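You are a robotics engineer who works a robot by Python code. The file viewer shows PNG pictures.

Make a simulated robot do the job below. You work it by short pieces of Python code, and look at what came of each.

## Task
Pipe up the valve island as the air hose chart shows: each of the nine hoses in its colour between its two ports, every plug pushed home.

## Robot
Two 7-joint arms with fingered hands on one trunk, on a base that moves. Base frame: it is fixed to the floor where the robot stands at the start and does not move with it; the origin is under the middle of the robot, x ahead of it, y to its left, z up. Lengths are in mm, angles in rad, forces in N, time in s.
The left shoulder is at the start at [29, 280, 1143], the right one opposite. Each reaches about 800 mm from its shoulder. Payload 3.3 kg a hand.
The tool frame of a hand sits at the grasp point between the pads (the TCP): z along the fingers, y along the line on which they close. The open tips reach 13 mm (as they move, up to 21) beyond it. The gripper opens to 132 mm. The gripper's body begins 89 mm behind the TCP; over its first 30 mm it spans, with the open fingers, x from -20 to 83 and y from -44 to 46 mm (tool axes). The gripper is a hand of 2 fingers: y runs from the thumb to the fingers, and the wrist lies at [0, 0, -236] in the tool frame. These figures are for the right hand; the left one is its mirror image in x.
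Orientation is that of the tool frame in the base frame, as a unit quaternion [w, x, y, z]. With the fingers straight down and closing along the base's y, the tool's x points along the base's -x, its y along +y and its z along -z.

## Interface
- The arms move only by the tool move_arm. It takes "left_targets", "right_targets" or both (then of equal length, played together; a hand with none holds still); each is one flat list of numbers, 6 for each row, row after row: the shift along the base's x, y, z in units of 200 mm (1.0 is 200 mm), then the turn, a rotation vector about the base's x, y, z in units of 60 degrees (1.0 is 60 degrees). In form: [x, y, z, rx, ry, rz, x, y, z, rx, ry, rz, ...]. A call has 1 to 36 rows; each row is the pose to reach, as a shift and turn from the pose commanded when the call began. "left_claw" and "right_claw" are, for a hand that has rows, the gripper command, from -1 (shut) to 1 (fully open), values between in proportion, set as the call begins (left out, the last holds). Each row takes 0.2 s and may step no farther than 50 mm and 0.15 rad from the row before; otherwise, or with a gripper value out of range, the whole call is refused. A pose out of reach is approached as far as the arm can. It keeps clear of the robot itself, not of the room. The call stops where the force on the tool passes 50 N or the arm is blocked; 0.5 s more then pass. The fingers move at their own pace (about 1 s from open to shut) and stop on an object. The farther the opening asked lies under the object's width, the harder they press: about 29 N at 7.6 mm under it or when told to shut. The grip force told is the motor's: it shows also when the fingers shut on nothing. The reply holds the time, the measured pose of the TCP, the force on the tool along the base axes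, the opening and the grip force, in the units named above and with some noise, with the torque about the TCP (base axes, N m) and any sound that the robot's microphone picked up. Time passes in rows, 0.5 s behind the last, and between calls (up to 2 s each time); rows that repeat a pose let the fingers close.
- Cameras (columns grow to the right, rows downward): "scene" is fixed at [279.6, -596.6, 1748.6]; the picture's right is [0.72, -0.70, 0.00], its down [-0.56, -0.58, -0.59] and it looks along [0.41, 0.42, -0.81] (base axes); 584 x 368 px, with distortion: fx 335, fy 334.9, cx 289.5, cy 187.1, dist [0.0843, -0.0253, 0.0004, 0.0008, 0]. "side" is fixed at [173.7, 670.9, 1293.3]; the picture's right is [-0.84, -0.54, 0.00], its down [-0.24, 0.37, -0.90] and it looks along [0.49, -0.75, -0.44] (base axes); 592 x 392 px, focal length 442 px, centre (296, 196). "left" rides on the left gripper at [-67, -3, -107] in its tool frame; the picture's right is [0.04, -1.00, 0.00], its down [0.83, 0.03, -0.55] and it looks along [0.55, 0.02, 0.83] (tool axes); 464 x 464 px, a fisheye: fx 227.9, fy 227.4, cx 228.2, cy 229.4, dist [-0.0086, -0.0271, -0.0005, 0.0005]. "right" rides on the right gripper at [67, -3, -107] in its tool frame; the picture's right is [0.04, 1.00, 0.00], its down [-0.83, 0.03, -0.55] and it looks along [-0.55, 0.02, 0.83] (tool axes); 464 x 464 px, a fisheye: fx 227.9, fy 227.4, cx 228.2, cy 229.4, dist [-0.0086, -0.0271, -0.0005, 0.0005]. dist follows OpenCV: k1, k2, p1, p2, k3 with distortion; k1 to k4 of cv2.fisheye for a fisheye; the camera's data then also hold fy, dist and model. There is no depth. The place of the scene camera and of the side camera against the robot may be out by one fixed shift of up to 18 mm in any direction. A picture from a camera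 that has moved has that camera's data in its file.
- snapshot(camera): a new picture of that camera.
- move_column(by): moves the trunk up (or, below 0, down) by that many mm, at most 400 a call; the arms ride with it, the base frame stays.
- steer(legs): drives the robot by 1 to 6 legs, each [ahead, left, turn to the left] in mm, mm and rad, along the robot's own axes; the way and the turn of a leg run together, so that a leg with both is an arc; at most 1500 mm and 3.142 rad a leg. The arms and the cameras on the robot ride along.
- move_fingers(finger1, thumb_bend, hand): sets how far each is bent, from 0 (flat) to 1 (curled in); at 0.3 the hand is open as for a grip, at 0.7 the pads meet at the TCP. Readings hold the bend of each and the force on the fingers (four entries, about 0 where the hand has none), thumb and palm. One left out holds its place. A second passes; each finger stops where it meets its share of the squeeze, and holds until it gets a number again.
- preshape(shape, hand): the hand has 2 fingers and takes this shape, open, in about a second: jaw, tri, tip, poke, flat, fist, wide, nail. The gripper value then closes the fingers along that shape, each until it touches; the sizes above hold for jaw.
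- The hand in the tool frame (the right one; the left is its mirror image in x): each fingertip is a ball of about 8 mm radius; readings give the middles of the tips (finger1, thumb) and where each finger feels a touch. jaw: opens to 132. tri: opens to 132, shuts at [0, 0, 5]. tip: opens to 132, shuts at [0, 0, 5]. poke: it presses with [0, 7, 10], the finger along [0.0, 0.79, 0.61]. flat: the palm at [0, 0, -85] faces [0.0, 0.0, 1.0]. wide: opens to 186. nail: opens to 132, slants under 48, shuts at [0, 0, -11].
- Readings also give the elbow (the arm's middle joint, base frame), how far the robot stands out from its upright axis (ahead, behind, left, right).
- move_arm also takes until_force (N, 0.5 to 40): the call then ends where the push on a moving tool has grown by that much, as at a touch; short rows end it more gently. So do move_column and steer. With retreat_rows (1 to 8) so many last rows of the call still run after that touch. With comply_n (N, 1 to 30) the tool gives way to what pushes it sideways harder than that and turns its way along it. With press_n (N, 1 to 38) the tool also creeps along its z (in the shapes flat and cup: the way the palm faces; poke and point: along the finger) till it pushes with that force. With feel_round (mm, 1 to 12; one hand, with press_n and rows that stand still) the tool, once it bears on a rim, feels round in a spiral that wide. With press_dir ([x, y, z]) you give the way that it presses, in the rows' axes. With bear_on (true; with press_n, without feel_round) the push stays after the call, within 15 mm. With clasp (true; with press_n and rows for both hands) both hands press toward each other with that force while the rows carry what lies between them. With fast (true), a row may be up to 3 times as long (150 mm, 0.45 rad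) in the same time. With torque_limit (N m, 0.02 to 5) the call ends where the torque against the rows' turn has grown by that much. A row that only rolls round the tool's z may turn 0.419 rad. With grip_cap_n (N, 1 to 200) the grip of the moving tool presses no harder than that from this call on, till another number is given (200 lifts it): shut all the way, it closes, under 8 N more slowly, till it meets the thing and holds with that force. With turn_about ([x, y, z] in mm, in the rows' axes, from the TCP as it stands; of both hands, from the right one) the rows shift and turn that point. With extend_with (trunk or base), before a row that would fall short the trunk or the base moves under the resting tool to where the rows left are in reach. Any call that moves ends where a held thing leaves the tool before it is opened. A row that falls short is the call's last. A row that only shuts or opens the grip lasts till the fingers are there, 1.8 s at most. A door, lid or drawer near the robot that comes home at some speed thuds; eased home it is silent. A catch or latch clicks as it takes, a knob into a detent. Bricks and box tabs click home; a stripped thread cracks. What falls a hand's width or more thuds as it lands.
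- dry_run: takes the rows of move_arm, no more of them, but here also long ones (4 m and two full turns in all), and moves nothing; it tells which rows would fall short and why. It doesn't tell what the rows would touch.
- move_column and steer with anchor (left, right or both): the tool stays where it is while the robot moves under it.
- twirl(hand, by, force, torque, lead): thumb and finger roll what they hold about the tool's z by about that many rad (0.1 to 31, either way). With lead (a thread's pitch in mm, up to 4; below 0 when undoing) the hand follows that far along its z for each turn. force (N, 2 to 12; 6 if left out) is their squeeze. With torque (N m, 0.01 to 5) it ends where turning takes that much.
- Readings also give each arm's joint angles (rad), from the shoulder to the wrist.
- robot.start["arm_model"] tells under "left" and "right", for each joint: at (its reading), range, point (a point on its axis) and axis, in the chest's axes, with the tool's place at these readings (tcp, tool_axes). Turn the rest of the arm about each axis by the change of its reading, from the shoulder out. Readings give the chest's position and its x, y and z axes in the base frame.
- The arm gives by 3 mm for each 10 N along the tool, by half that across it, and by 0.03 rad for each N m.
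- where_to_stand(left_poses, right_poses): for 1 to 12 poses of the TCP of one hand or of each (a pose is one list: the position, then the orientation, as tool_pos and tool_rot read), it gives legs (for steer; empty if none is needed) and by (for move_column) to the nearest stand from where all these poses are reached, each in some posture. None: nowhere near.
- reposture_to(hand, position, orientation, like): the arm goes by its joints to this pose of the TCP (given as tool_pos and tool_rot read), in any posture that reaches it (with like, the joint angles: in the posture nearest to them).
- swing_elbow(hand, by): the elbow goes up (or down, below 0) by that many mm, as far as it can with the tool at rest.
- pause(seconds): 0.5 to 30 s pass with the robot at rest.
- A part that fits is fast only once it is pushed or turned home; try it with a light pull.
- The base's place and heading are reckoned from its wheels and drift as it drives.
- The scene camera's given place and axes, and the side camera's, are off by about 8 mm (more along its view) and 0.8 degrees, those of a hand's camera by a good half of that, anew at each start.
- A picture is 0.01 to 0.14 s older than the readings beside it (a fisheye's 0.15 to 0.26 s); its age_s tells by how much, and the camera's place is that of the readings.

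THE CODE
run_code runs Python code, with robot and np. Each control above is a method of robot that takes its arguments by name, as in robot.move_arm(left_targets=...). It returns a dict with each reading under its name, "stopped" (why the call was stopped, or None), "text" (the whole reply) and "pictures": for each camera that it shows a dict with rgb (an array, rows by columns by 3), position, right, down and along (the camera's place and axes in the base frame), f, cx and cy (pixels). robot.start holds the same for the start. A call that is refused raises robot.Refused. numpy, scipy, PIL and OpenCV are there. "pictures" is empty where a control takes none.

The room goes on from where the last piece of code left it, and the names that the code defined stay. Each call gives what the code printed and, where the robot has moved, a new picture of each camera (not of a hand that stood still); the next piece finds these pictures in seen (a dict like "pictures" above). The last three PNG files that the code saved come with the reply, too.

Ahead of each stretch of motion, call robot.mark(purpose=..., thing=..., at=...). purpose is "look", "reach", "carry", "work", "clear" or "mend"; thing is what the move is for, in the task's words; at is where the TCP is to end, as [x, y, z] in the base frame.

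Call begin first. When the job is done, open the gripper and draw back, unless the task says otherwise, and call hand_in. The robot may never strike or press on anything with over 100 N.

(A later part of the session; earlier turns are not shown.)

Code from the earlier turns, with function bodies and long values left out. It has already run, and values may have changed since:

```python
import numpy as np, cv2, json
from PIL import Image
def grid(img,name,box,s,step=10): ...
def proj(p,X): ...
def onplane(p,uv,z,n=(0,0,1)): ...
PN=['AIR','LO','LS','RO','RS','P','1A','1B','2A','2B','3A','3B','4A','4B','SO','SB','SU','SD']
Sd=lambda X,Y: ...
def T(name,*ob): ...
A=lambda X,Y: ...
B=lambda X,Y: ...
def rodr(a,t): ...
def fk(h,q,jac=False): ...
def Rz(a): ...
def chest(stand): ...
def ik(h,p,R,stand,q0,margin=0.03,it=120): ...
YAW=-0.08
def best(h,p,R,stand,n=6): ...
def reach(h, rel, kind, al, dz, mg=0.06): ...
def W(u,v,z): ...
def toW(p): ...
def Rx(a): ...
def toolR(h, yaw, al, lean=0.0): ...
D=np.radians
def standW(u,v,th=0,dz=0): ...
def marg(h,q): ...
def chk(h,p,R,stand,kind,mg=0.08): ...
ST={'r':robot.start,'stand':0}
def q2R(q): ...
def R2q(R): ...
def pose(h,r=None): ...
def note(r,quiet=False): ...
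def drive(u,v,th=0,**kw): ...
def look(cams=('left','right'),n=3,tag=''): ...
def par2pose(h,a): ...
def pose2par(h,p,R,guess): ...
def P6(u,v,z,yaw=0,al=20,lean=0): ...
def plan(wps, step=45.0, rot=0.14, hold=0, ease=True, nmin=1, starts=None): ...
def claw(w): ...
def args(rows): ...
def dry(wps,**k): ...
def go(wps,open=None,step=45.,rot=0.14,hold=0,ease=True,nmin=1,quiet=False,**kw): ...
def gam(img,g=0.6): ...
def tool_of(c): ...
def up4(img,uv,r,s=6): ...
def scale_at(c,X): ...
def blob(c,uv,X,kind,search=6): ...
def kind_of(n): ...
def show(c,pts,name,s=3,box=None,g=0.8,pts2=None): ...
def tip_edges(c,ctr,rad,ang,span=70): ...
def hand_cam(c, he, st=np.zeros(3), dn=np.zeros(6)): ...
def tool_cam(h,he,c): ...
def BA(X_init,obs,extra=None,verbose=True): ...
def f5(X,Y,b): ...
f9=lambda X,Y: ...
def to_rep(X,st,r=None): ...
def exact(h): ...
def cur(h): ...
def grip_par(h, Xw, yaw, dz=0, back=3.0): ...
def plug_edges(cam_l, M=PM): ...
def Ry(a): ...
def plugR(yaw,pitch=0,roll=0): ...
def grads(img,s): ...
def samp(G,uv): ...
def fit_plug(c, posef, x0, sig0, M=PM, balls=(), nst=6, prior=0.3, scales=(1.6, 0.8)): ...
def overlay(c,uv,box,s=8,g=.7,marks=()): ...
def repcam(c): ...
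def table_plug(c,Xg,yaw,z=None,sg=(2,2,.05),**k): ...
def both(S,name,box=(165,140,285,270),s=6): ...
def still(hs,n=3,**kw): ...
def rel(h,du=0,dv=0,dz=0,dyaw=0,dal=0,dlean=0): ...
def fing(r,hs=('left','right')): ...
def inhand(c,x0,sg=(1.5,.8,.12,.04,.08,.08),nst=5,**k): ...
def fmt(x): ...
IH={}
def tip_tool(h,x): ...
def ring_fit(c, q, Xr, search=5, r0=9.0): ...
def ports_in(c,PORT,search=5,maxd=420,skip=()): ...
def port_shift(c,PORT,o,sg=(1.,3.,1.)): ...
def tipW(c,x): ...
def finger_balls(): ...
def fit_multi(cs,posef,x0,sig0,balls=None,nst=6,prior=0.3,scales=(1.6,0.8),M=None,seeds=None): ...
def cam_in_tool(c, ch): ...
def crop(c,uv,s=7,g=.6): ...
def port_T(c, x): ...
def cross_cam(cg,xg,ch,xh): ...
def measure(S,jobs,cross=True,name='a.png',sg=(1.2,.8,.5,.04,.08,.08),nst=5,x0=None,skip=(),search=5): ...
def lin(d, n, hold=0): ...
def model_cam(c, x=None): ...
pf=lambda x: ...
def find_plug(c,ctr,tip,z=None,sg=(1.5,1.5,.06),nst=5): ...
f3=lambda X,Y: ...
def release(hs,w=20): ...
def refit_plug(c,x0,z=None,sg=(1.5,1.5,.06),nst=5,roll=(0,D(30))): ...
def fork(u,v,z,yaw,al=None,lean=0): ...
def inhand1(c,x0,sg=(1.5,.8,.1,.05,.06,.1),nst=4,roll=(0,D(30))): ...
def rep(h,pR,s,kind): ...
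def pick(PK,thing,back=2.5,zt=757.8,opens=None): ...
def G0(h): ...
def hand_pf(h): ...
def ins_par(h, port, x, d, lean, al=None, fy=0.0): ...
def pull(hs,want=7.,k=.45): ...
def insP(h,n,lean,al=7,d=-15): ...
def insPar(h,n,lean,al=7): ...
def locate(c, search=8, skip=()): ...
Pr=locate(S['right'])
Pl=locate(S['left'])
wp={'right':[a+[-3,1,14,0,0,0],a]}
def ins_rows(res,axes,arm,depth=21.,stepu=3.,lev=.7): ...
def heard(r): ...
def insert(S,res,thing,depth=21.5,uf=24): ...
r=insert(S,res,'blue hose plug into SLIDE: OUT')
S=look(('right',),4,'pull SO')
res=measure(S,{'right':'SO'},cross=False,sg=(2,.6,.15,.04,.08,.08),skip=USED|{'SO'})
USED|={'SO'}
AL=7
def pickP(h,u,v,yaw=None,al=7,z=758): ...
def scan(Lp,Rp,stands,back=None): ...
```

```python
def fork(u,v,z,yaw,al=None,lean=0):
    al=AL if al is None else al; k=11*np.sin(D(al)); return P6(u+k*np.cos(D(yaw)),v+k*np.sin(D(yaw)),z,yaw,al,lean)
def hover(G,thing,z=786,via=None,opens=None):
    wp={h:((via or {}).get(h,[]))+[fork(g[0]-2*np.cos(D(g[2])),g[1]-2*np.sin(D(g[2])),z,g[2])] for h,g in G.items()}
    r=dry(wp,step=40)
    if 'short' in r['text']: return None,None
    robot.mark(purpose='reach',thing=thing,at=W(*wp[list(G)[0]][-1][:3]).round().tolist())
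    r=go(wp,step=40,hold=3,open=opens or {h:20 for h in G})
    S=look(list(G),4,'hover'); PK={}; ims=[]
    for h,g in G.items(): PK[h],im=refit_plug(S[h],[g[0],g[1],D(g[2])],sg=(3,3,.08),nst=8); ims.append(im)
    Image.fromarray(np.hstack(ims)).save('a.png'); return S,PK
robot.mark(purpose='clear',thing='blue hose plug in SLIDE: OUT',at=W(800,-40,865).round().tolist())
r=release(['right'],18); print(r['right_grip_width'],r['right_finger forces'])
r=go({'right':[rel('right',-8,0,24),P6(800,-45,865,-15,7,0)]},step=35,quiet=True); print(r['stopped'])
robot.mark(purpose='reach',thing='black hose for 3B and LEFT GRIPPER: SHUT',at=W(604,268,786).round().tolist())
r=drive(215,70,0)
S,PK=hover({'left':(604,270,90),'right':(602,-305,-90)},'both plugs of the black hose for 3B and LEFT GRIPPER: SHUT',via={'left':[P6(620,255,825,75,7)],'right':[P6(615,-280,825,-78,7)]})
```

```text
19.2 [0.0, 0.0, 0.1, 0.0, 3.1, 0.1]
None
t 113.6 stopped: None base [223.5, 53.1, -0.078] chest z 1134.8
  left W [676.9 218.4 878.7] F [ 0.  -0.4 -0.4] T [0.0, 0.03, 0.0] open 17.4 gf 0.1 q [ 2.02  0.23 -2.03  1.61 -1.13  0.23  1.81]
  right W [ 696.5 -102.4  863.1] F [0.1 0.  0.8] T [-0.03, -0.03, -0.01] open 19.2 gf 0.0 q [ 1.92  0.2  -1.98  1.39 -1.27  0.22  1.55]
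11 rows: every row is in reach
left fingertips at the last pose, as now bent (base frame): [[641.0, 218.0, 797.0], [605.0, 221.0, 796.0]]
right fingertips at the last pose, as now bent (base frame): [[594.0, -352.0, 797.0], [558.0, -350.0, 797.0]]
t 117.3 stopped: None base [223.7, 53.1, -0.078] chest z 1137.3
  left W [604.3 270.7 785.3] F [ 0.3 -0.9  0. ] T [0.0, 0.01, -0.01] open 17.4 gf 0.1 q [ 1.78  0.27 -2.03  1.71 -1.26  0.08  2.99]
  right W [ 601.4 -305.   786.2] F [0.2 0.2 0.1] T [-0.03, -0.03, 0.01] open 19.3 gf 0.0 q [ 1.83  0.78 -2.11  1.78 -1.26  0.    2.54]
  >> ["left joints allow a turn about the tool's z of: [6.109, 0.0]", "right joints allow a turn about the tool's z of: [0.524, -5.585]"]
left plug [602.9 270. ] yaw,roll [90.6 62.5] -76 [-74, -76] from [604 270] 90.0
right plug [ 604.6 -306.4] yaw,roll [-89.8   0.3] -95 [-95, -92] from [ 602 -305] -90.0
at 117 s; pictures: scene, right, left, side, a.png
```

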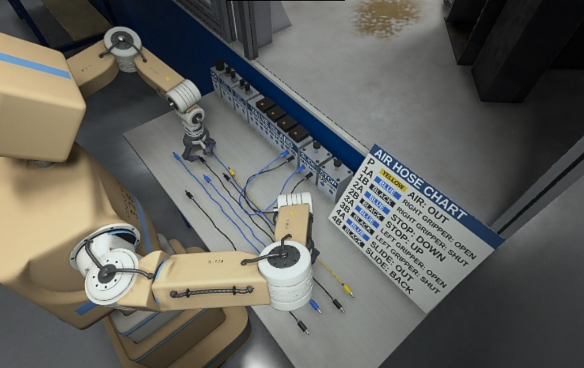

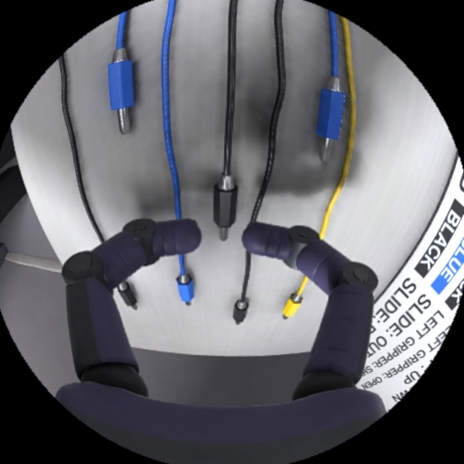

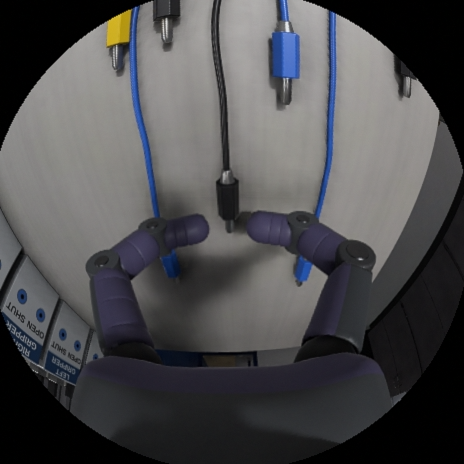

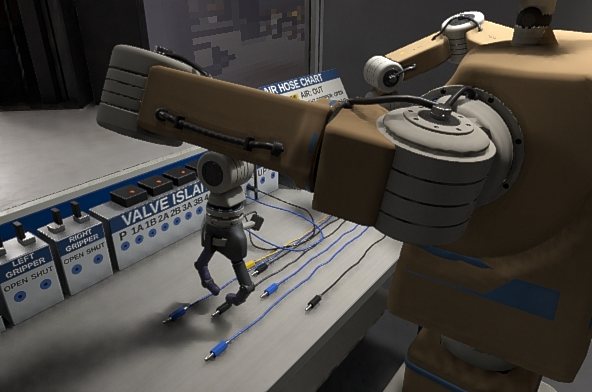

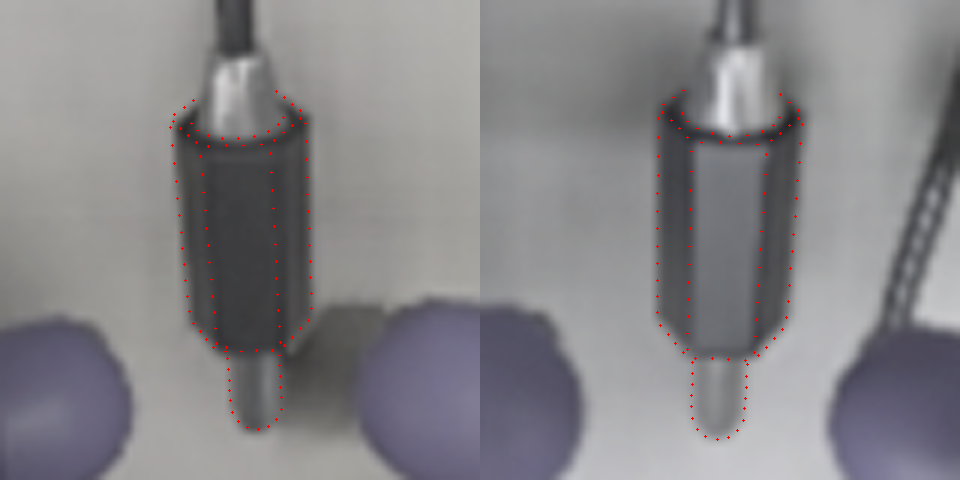

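```python
import inspect
S=look(['scene','side','left','right'],3,'now')
Image.fromarray(np.hstack([gam(S['left']['rgb'],.7),gam(S['right']['rgb'],.7)])).save('a.png')
Image.fromarray(cv2.resize(gam(S['scene']['rgb'],.8),None,fx=2,fy=2,interpolation=cv2.INTER_CUBIC)).save('b.png')
Image.fromarray(cv2.resize(gam(S['side']['rgb'],.8),None,fx=2,fy=2,interpolation=cv2.INTER_CUBIC)).save('c.png')
```

```text
at 117 s; pictures: a.png, b.png, c.png
```

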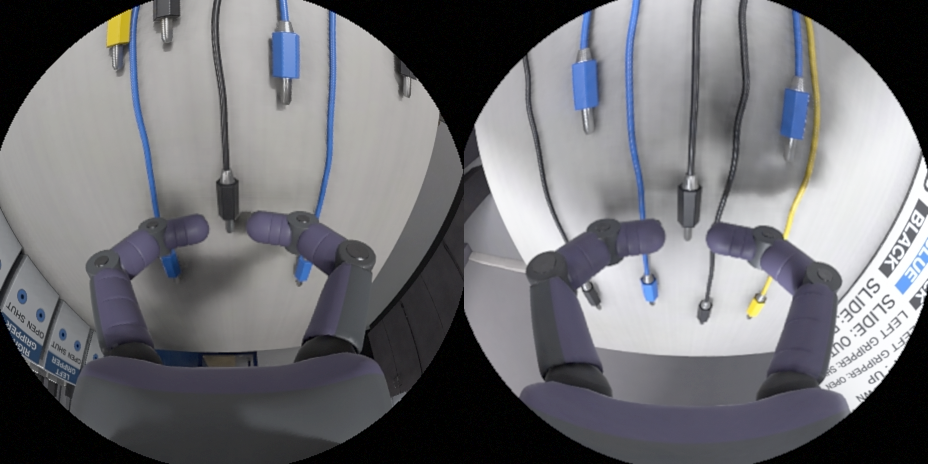

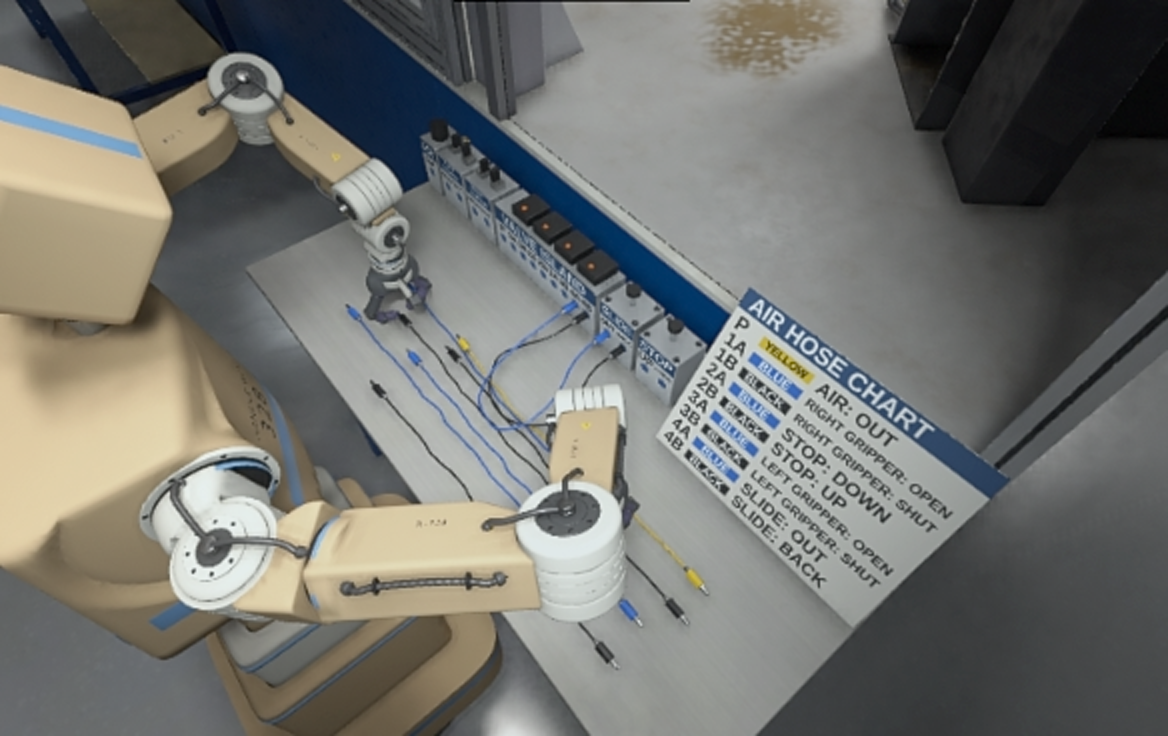

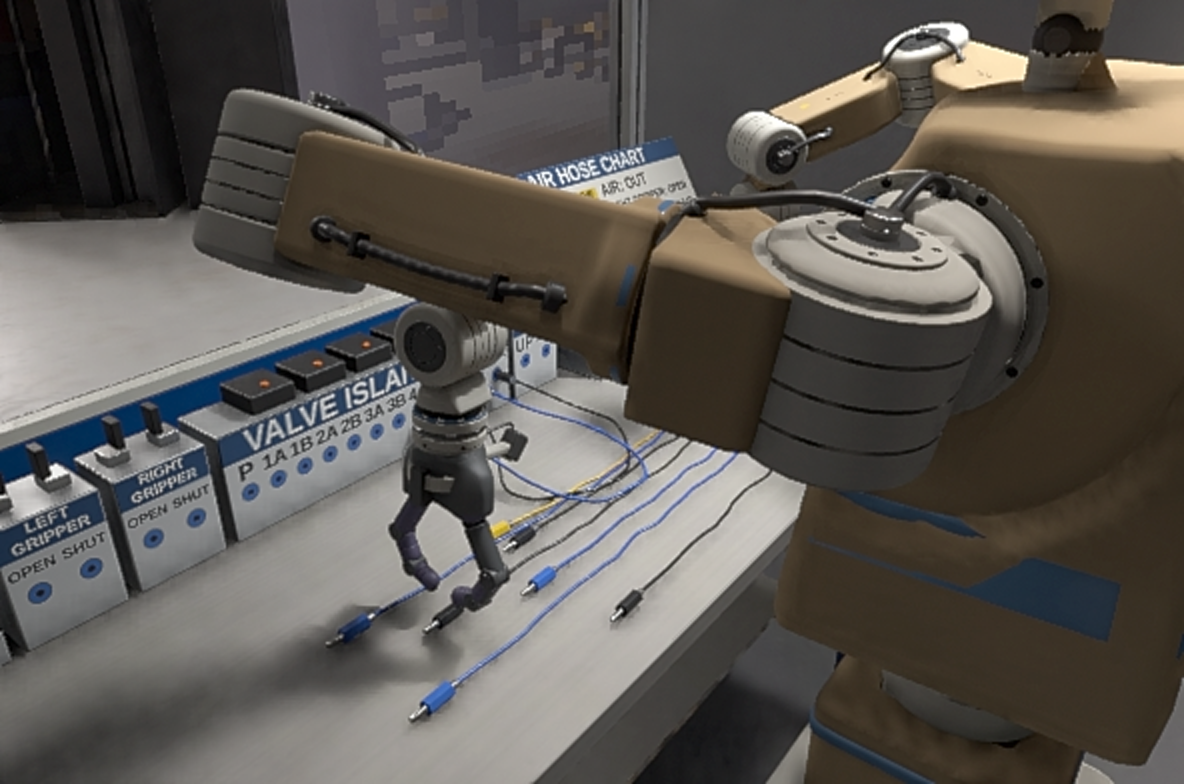

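```python
def pick(PK,thing,back=2.5,zt=757.8,opens=None):
    wp={}
    for h,x in PK.items():
        d=np.array([np.cos(x[2]),np.sin(x[2])]); p=x[:2]-back*d; wp[h]=[fork(p[0],p[1],zt+8,np.degrees(x[2])),fork(p[0],p[1],zt,np.degrees(x[2]))]
    h0=list(PK)[0]; robot.mark(purpose='reach',thing=thing,at=W(*wp[h0][-1][:3]).round().tolist())
    r=go(wp,step=9,rot=.1,quiet=True,open=opens); print('down',r['stopped'])
    for h in PK: print(' ',h,fmt(cur(h)),toW(r[h+'_contact_force']).round(1),r.get(h+'_touch'))
    r=still(list(PK),4,**{h+'_claw':-1 for h in PK},grip_cap_n=5,press_n=3,press_dir=[0,0,-1]); fing(r,list(PK))
    S=look(list(PK),3,'shut'); ims=[]
    for h in PK:
        z=cur(h)[2]; IH[h],im=inhand1(S[h],[2,0,6.5,0,0],sg=(1.5,.8,1.2,.05,.06,.1)); ims.append(im); print('   tcp z',round(z,1))
    Image.fromarray(np.hstack(ims)).save('a.png'); return S
PK['left'][2]=D(90)
S=pick(PK,'black hose for 3B to LEFT GRIPPER SHUT',back=2.7,opens={'left':17.5,'right':17.5})
```

```text
down None
  left [602.7 269.5 758.5  90.    7.    0.1] [ 0.5 -0.1  2. ] [[-4.6, 12.3, -3.2], [-4.3, -10.9, -3.1]]
  right [ 604.6 -303.8  759.   -90.1    7.1   -0.3] [ 0.3 -0.1  3.8] None
t 120.3 stopped: None base [223.7, 53.1, -0.078] chest z 1133.9
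  left W [604.2 268.7 757.1] F [-0.2  0.9  2.9] T [-0.01, -0.01, 0.01] open 11.1 gf 4.8 q [ 1.74  0.25 -2.09  1.68 -1.2   0.04  2.98]
  right W [ 605.  -304.1  759.3] F [-0.  -0.9  3.9] T [0.01, -0.05, -0.02] open 8.2 gf 4.6 q [ 1.78  0.75 -2.16  1.74 -1.18 -0.03  2.53]
  >> ["left joints allow a turn about the tool's z of: [6.109, 0.0]", "right joints allow a turn about the tool's z of: [0.524, -5.585]"]
  left ff [4.8, 0.1, 0.0, 0.1, 5.1, 0.0] tips [[-0.1, 12.2, -10.2], [-0.3, -14.2, -12.2]] touch [[-1.2, 7.2, -9.2], [-0.9, -8.1, -8.8]] meanF [-0.1  0.5  1.9]
  right ff [4.2, 0.1, 0.0, 0.0, 4.5, 0.0] tips [[0.0, 11.9, -11.8], [0.3, -12.6, -12.2]] touch [[-2.2, 6.8, -6.4], [-1.6, -6.7, -8.3]] meanF [ 0.7 -0.2  2.2]
left inhand [ 2.4  0.6  7.2  0.1 -4.4  0.5] [-55, -46]
   tcp z 757.2
right inhand [ 2.5 -0.4  6.6  0.  -3.8 -3.8] [-58, -44]
   tcp z 758.5
at 120 s; pictures: scene, right, left, side, a.png
```

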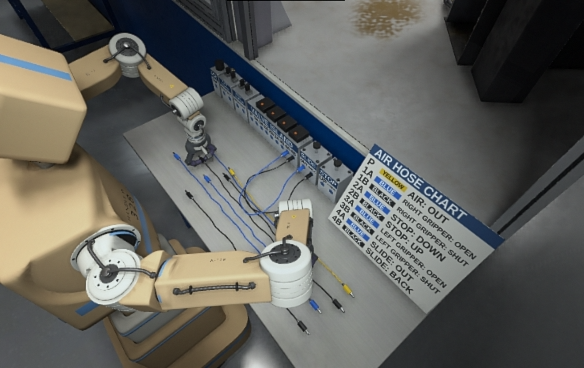

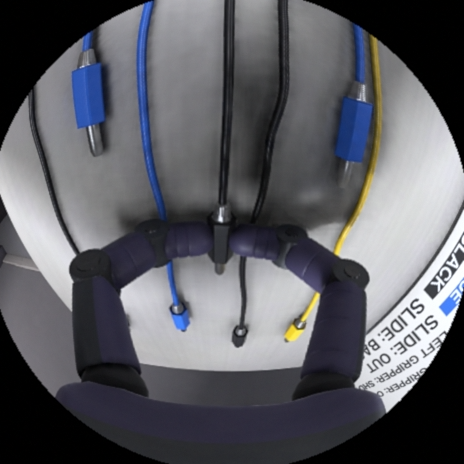

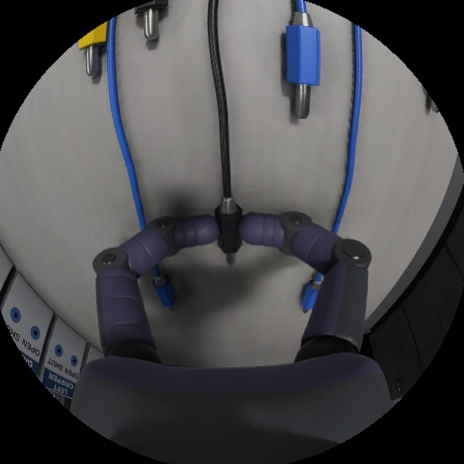

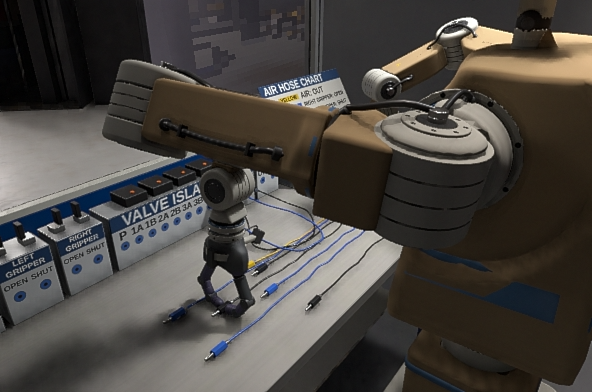

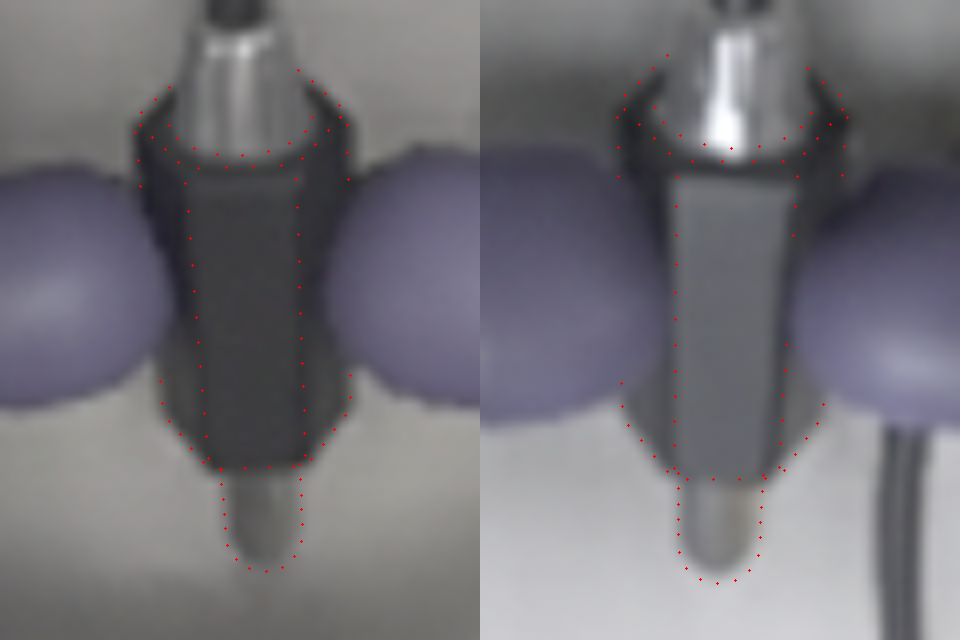

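```python
robot.mark(purpose='carry',thing='black hose for 3B to LEFT GRIPPER SHUT',at=W(565,262,850).round().tolist())
l=cur('left'); r_=cur('right')
wp={'left':[l+[0,0,8,0,0,0],l+[-2,-1,18,0,0,0]],'right':[r_+[0,0,8,0,0,0],r_+[-2,1,18,0,0,0]]}
r=go(wp,step=8,open={'left':0,'right':0},grip_cap_n=25,quiet=True); print(r['stopped'],r['left_grip_width'],r['right_grip_width'])
wp={'left':[P6(580,265,800,85,7),P6(565,262,850,75,7)],'right':[P6(582,-299,800,-86,7),P6(565,-295,850,-78,7)]}
dry(wp,step=30)
r=go(wp,step=30,hold=3); fing(r)
S=look(['left','right','side','scene'],3,'lift'); ims=[]
for h in ('left','right'):
    IH[h],im=inhand1(S[h],[IH[h][0],0,5.4,0,-.03],sg=(1.5,.8,.6,.05,.06,.1),roll=(0,)); ims.append(im)
Image.fromarray(np.hstack(ims)).save('a.png')
Image.fromarray(cv2.resize(gam(S['scene']['rgb'],.8),None,fx=2,fy=2,interpolation=cv2.INTER_CUBIC)).save('b.png')
```

```text
None 6.3 5.3
4 rows: every row is in reach
left fingertips at the last pose, as now bent (base frame): [[595.0, 211.0, 859.0], [573.0, 218.0, 860.0]]
right fingertips at the last pose, as now bent (base frame): [[549.0, -337.0, 860.0], [527.0, -339.0, 861.0]]
t 123.1 stopped: None base [223.7, 53.1, -0.078] chest z 1136.3
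  left W [566.  261.7 849.5] F [ 0.3 -1.   0. ] T [0.02, 0.0, -0.04] open 6.0 gf 25.4 q [ 2.    0.3  -2.    2.02 -1.25  0.18  2.96]
  right W [ 563.2 -296.4  850.3] F [ 0.3 -0.8 -0.3] T [-0.02, 0.01, -0.01] open 3.8 gf 25.1 q [ 2.08  0.84 -2.15  2.09 -1.33  0.08  2.53]
  >> ["left joints allow a turn about the tool's z of: [6.109, 0.0]", "right joints allow a turn about the tool's z of: [0.349, -5.585]"]
  left ff [20.8, 0.0, 0.1, 0.0, 20.4, 0.1] tips [[0.7, 10.5, -11.1], [0.3, -12.2, -11.9]] touch [[1.2, 5.9, -7.0], [1.4, -6.8, -6.2]] meanF [ 0.  -0.1  0. ]
  right ff [22.3, 0.0, 0.1, 0.1, 21.5, 0.0] tips [[0.2, 11.1, -11.6], [-0.5, -10.2, -10.7]] touch [[-0.2, 5.8, -4.7], [-0.8, -4.8, -6.5]] meanF [ 0.1 -0.2  0.3]
left inhand [ 1.8  0.7  5.2 -0.7 -0.2  1.2] [-59]
right inhand [ 2.6  0.5  5.5  0.1  1.2 -3.2] [-87]
at 124 s; pictures: scene, right, left, side, a.png, b.png
```

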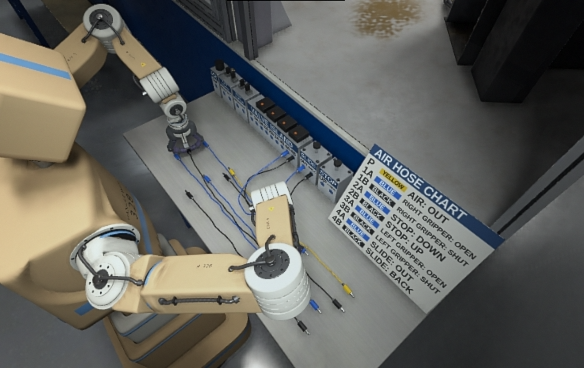

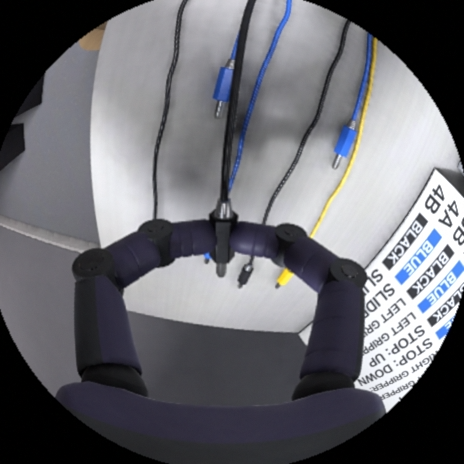

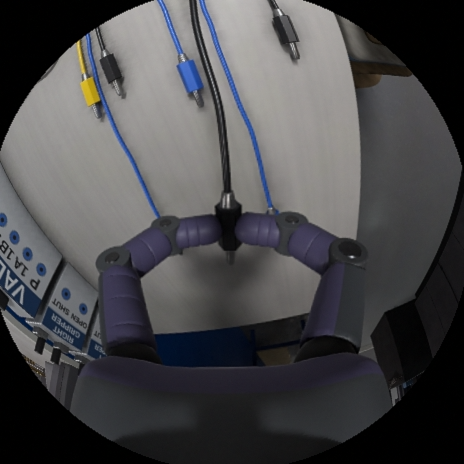

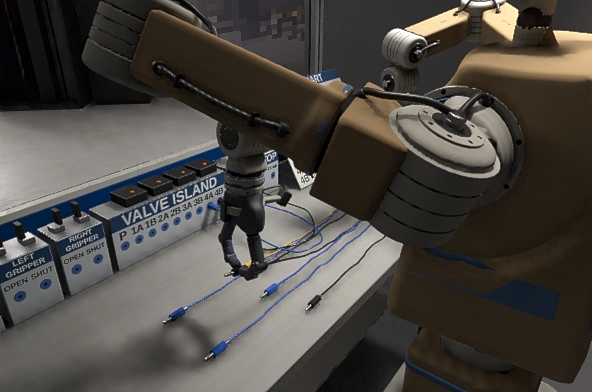

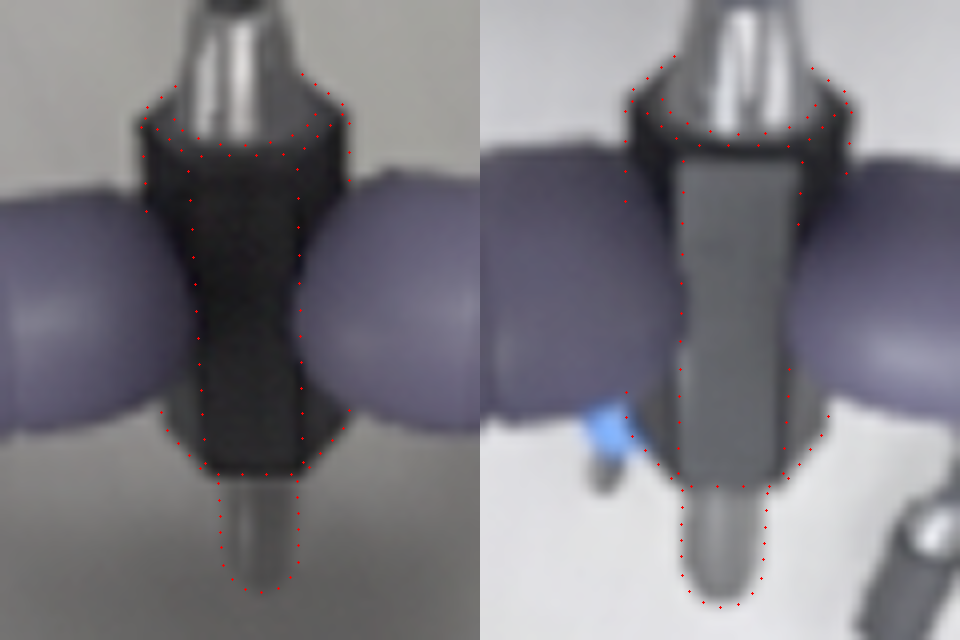

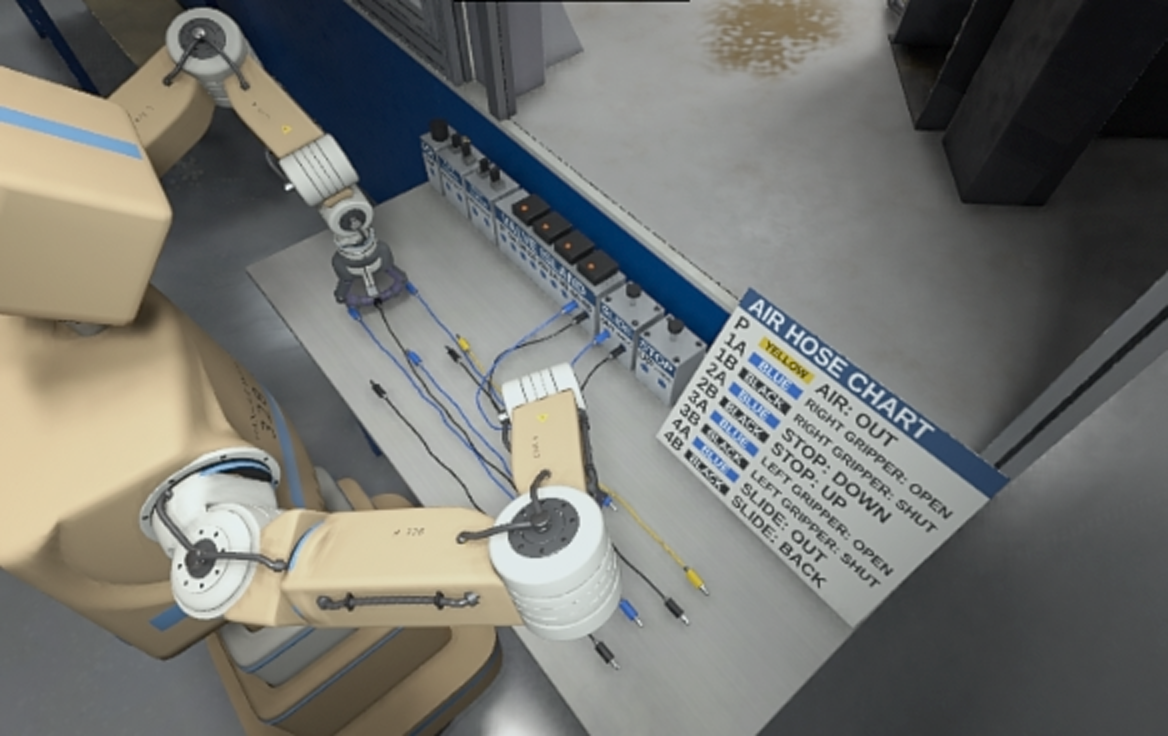

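```python
grid(gam(S['scene']['rgb'],.8),'a.png',(170,140,310,270),7)
grid(gam(S['side']['rgb'],.8),'b.png',(200,180,420,320),5)
for s in [(308,213,7),(312,213,4),(316,210,0),(304,220,10)]:
    sd=standW(s[0],s[1],D(s[2])); print(s)
    for ln in (0,5,10): print('   L LS',ln,rep('left',insP('left','LS',ln),sd,'ins'),'| R 3B',ln+4,rep('right',insP('right','3B',ln+4),sd,'ins'))
```

```text
(308, 213, 7)
   L LS 0  0.0 el0.56 j2 -0.12 j5 -1.00 j7  0.78 | R 3B 4  0.0 el0.92 j2  0.01 j5 -1.19 j7  1.08
   L LS 5  0.0 el0.64 j2 -0.04 j5 -0.94 j7  0.79 | R 3B 9  0.0 el0.75 j2 -0.10 j5 -1.28 j7  1.01
   L LS 10  0.0 el0.69 j2  0.04 j5 -0.88 j7  0.79 | R 3B 14  0.0 el0.56 j2 -0.26 j5 -1.30 j7  0.97
(312, 213, 4)
   L LS 0  0.0 el0.85 j2  0.05 j5 -1.01 j7  0.85 | R 3B 4  0.0 el0.75 j2 -0.09 j5 -1.25 j7  0.96
   L LS 5  0.0 el0.89 j2  0.13 j5 -0.95 j7  0.85 | R 3B 9  0.0 el0.53 j2 -0.24 j5 -1.30 j7  0.89
   L LS 10  0.0 el0.93 j2  0.19 j5 -0.88 j7  0.85 | R 3B 14  3.6 el0.62 j2 -0.32 j5 -1.17 j7  1.08
(316, 210, 0)
   L LS 0  0.0 el1.09 j2  0.23 j5 -1.00 j7  0.94 | R 3B 4  0.0 el0.55 j2 -0.29 j5 -1.15 j7  0.97
   L LS 5  0.0 el1.12 j2  0.30 j5 -0.95 j7  0.92 | R 3B 9  6.3 el0.70 j2 -0.32 j5 -1.02 j7  1.16
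   L LS 10  0.0 el1.14 j2  0.37 j5 -0.89 j7  0.90 | R 3B 14 16.9 el0.68 j2 -0.32 j5 -1.16 j7  1.07
(304, 220, 10)
   L LS 0  7.3 el0.40 j2 -0.24 j5 -0.95 j7  0.79 | R 3B 4  0.0 el1.10 j2  0.12 j5 -1.12 j7  1.18
   L LS 5  3.8 el0.40 j2 -0.20 j5 -0.87 j7  0.81 | R 3B 9  0.0 el0.99 j2  0.02 j5 -1.18 j7  1.17
   L LS 10  1.0 el0.39 j2 -0.16 j5 -0.79 j7  0.83 | R 3B 14  0.0 el0.86 j2 -0.10 j5 -1.23 j7  1.14
at 124 s; pictures: a.png, b.png
```

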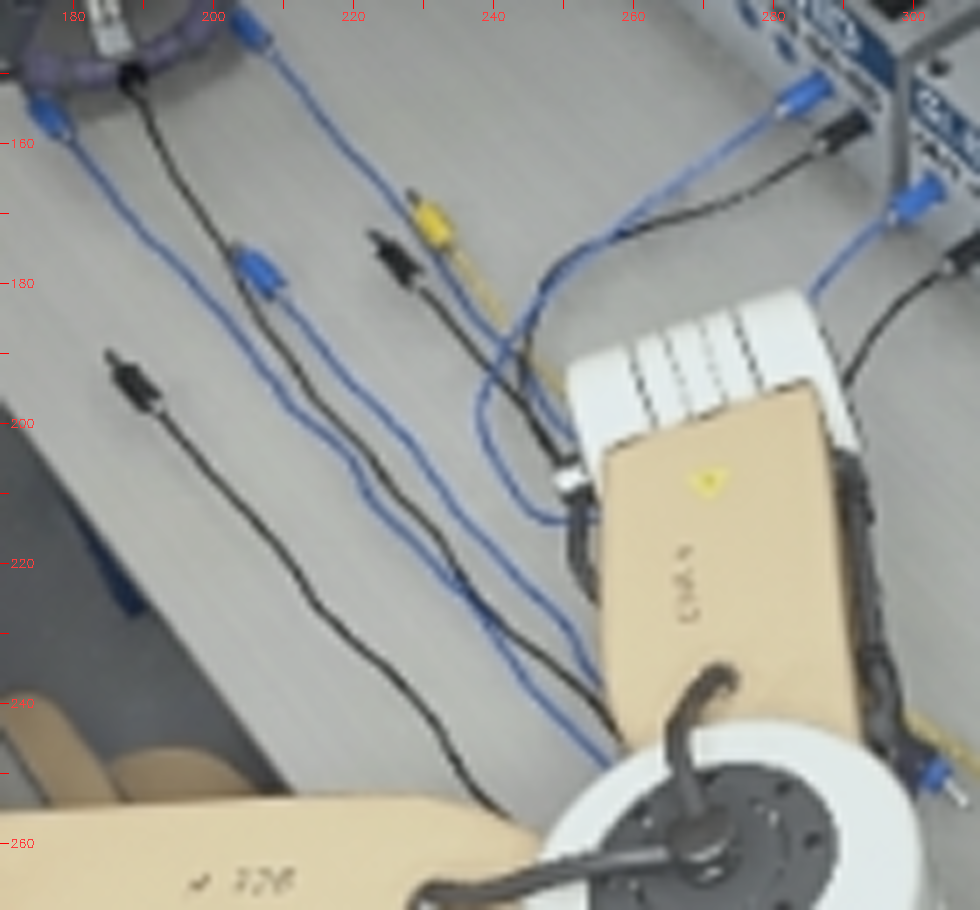

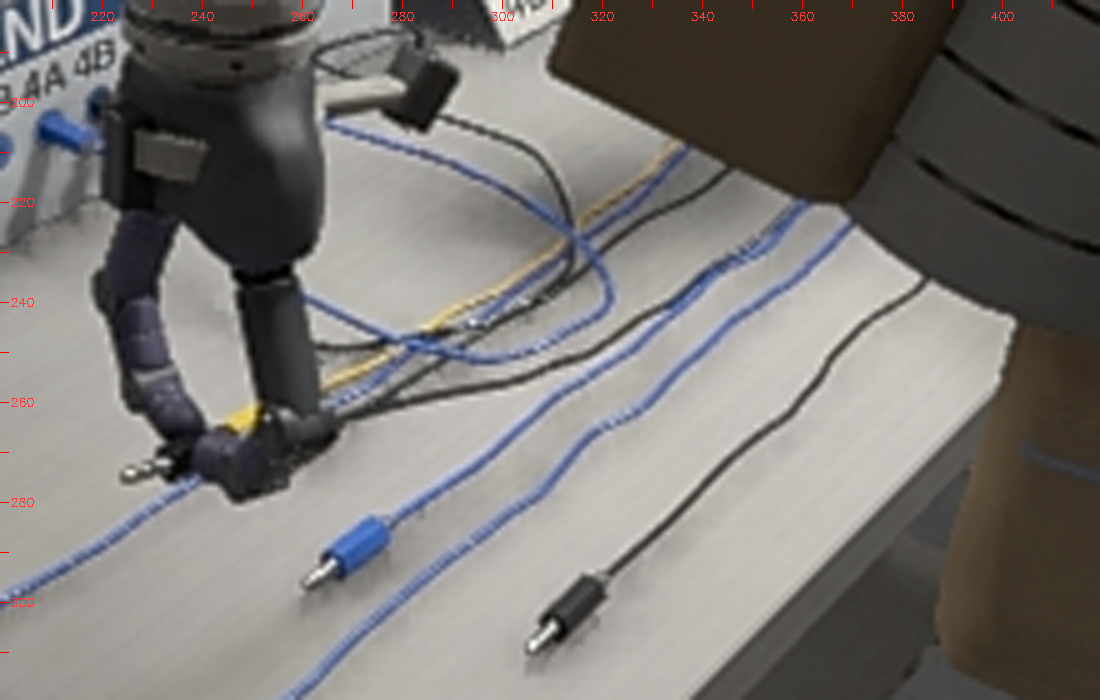

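```python
def basenow():
    x,y,hd=ST['r']['robot x, y, heading']; w=toW(np.array([x,y,0.])); return np.array([w[0],w[1],hd-YAW])
def pre(par,s):
    # pose to take now so that it is `par` after driving to stand s=(u,v,deg)
    b=basenow(); t=b[2]-D(s[2]); d=Rz(t)@np.array([par[0]-s[0],par[1]-s[1],0]); q=np.array(par,float); q[0]=b[0]+d[0]; q[1]=b[1]+d[1]; q[3]+=t; return q
SS=(308,213,7)
L=pre(P6(775,449,975,12,10,0),SS); R=pre(P6(775,101,975,-8,10,0),SS); print(basenow(),fmt(L),fmt(R))
wp={'left':[P6(610,258,920,50,8),L],'right':[P6(600,-235,920,-55,8),R]}
r=dry(wp)
```

```text
[218.74  70.81   0.  ] [710.7 249.1 975.    5.1  10.    0. ] [668.9 -96.4 975.  -14.9  10.    0. ]
10 rows: every row is in reach
left fingertips at the last pose, as now bent (base frame): [[726.0, 181.0, 985.0], [726.0, 204.0, 986.0]]
right fingertips at the last pose, as now bent (base frame): [[661.0, -139.0, 986.0], [654.0, -159.0, 986.0]]
at 124 s; pictures: scene, side
```

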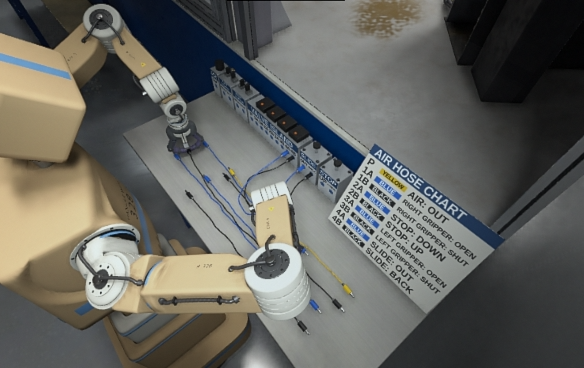

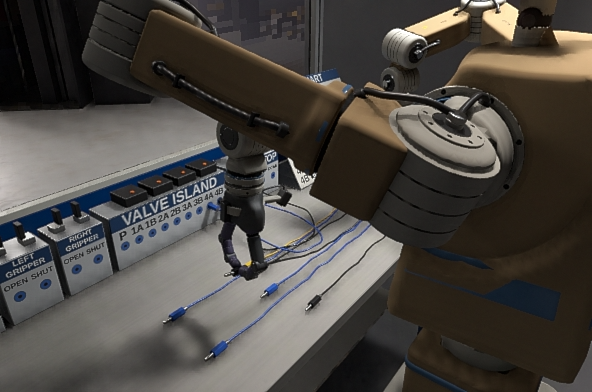

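```python
robot.mark(purpose='carry',thing='black hose for 3B to LEFT GRIPPER SHUT',at=W(775,449,975).round().tolist())
r=go(wp)
if r['stopped'] is None:
    r=drive(308,213,D(7))
print(basenow(),fmt(cur('left')),fmt(cur('right')))
```

```text
t 126.7 stopped: None base [223.7, 53.1, -0.078] chest z 1136.3
  left W [710.3 251.2 973.8] F [0.1 0.7 0.3] T [0.0, -0.01, 0.04] open 6.0 gf 24.9 q [ 2.28  0.18 -2.2   1.44 -1.11  0.54  1.32]
  right W [669.2 -96.8 974.5] F [-0.6 -0.3  0.2] T [0.01, 0.01, 0.02] open 3.8 gf 24.7 q [ 2.31  0.2  -2.09  1.63 -1.18  0.47  1.63]
  >> ["left joints allow a turn about the tool's z of: [4.538, -1.745]", "right joints allow a turn about the tool's z of: [1.396, -4.887]"]
t 128.8 stopped: None base [322.6, 186.0, 0.038] chest z 1134.6
  left W [774.7 447.8 974.4] F [-0.6  1.2 -0.6] T [0.03, 0.01, -0.02] open 5.9 gf 24.9 q [ 2.28  0.18 -2.2   1.44 -1.11  0.54  1.32]
  right W [775.   98.2 975.1] F [ 0.2  0.3 -0.3] T [-0.03, -0.03, 0.02] open 3.8 gf 24.9 q [ 2.31  0.2  -2.09  1.63 -1.18  0.47  1.63]
[306.7  211.19   0.12] [775.4 448.7 973.3  11.8  10.    0.3] [775.7  98.3 975.5  -8.   10.1  -0.2]
at 129 s; pictures: scene, right, left, side
```

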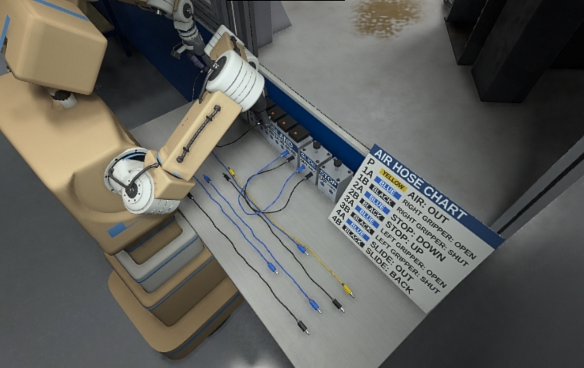

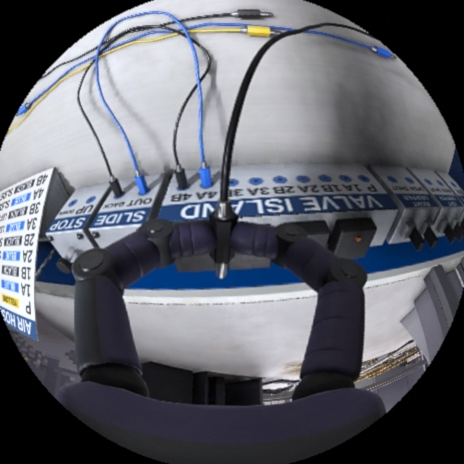

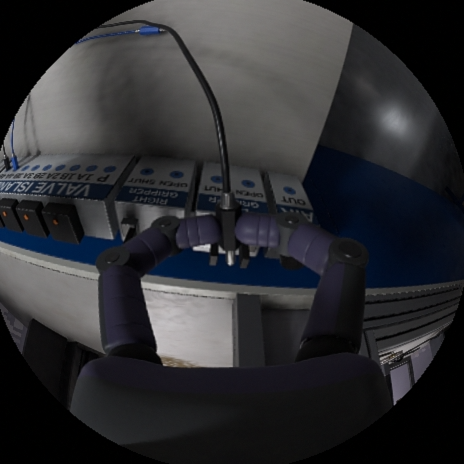

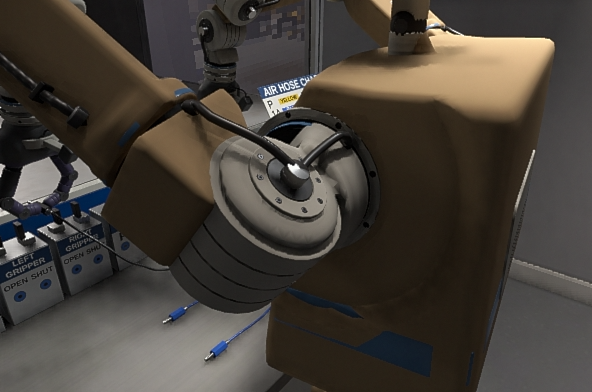

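```python
S=look(['left','right','side'],4,'high')
grid(gam(S['left']['rgb'],.6),'a.png',(0,0,330,240),3)
grid(gam(S['right']['rgb'],.8),'b.png',(130,0,460,240),3)
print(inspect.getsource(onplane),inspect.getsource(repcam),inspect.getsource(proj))
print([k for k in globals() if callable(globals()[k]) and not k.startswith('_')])
```

```text
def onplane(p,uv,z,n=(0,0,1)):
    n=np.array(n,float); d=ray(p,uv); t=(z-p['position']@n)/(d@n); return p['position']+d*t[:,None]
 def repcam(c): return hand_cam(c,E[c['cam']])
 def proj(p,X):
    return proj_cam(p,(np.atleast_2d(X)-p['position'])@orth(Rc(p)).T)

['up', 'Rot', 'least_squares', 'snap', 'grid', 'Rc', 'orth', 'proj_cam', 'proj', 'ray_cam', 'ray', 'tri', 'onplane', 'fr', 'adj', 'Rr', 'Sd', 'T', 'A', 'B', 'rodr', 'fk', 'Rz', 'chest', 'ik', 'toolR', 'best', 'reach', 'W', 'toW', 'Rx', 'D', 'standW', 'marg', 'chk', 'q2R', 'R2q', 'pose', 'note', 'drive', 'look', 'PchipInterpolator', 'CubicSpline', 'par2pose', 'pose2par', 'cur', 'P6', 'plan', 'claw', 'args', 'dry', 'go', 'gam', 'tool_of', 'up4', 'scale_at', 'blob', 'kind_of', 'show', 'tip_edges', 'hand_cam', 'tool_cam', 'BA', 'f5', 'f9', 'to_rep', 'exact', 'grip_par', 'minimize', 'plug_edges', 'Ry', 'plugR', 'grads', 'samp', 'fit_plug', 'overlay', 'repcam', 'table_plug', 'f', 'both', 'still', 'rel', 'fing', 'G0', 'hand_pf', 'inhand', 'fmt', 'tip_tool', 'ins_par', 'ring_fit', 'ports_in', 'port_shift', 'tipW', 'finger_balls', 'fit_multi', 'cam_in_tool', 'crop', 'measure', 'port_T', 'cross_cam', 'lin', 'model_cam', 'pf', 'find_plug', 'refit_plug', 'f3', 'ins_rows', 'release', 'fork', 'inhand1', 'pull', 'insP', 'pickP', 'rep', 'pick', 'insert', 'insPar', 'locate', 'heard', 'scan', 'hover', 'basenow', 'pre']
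at 129 s; pictures: a.png, b.png
```

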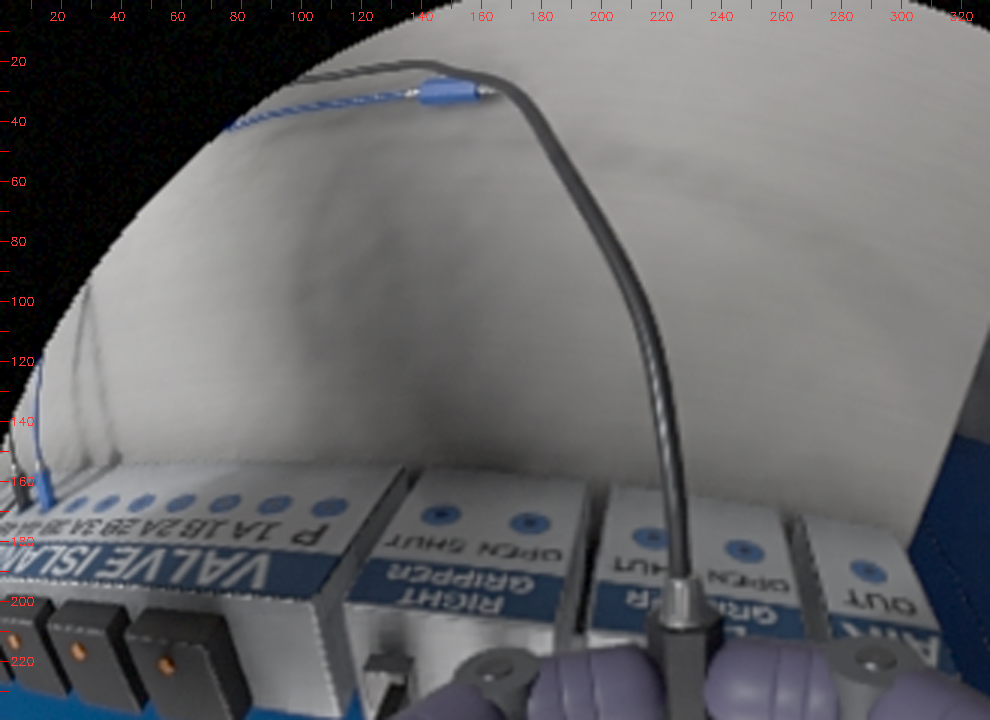

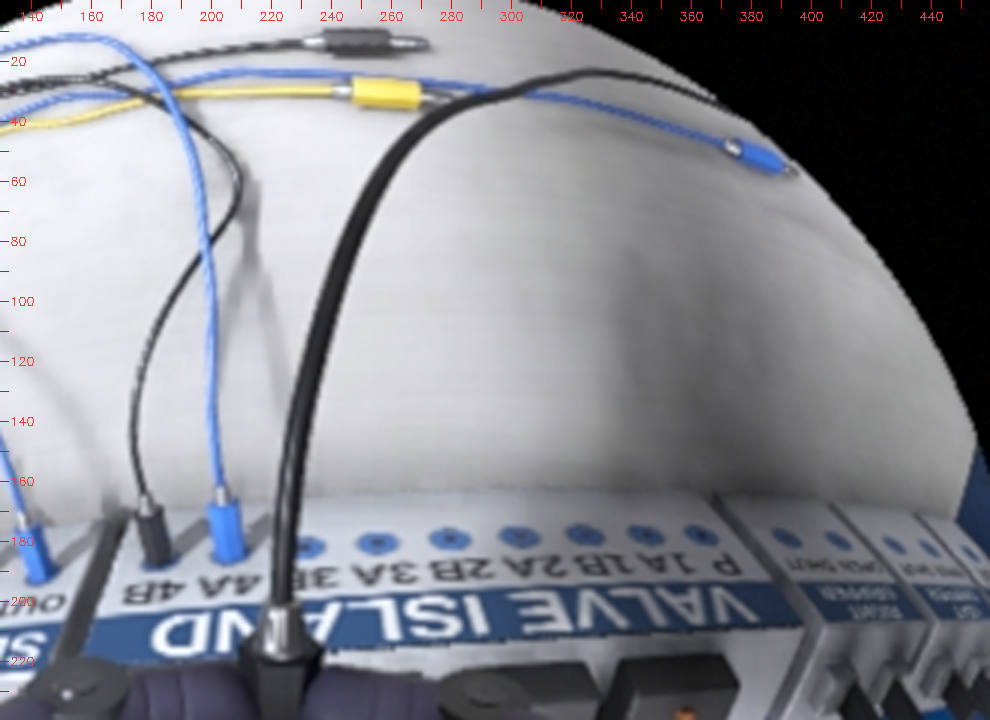

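```python
PLc={h:locate(S[h],skip=USED) for h in ('left','right')}
print(PLc['left']['LS'],PLc['right']['3B'])
aL=ins_par('left',PLc['left']['LS'],IH['left'],7,3,6); aR=ins_par('right',PLc['right']['3B'],IH['right'],7,9,6); print(fmt(aL),fmt(aR))
wp={'left':[P6(822,455,945,0,32,0),P6(812,453,878,0,24,2),aL+[-3,0,25,0,D(5),0],aL],'right':[P6(822,97,945,0,32,3),P6(812,100,878,0,24,7),aR+[-3,3,25,0,D(5),0],aR]}
r=dry(wp,step=35)
```

```text
left shift [ 0.3 -1.5 -1.8  0.   0.  -0.2] ['AIR', 'LO', 'LS', 'RO', 'RS', 'P', '1A'] maxres 0.3
right shift [ 1.1 -2.6 -0.2 -0.  -0.  -0.1] ['1A', '1B', '2A', '2B', '3A', '3B'] maxres 0.1
[851.54 447.5  807.68] [852.67  98.4  809.3 ]
[814.4 446.3 799.4   0.7   6.    3.1] [814.9  96.5 800.1  -0.1   6.    9. ]
9 rows: every row is in reach
left fingertips at the last pose, as now bent (base frame): [[846.0, 369.0, 812.0], [847.0, 391.0, 812.0]]
right fingertips at the last pose, as now bent (base frame): [[820.0, 45.0, 809.0], [818.0, 24.0, 812.0]]
at 129 s; pictures: scene, side
```

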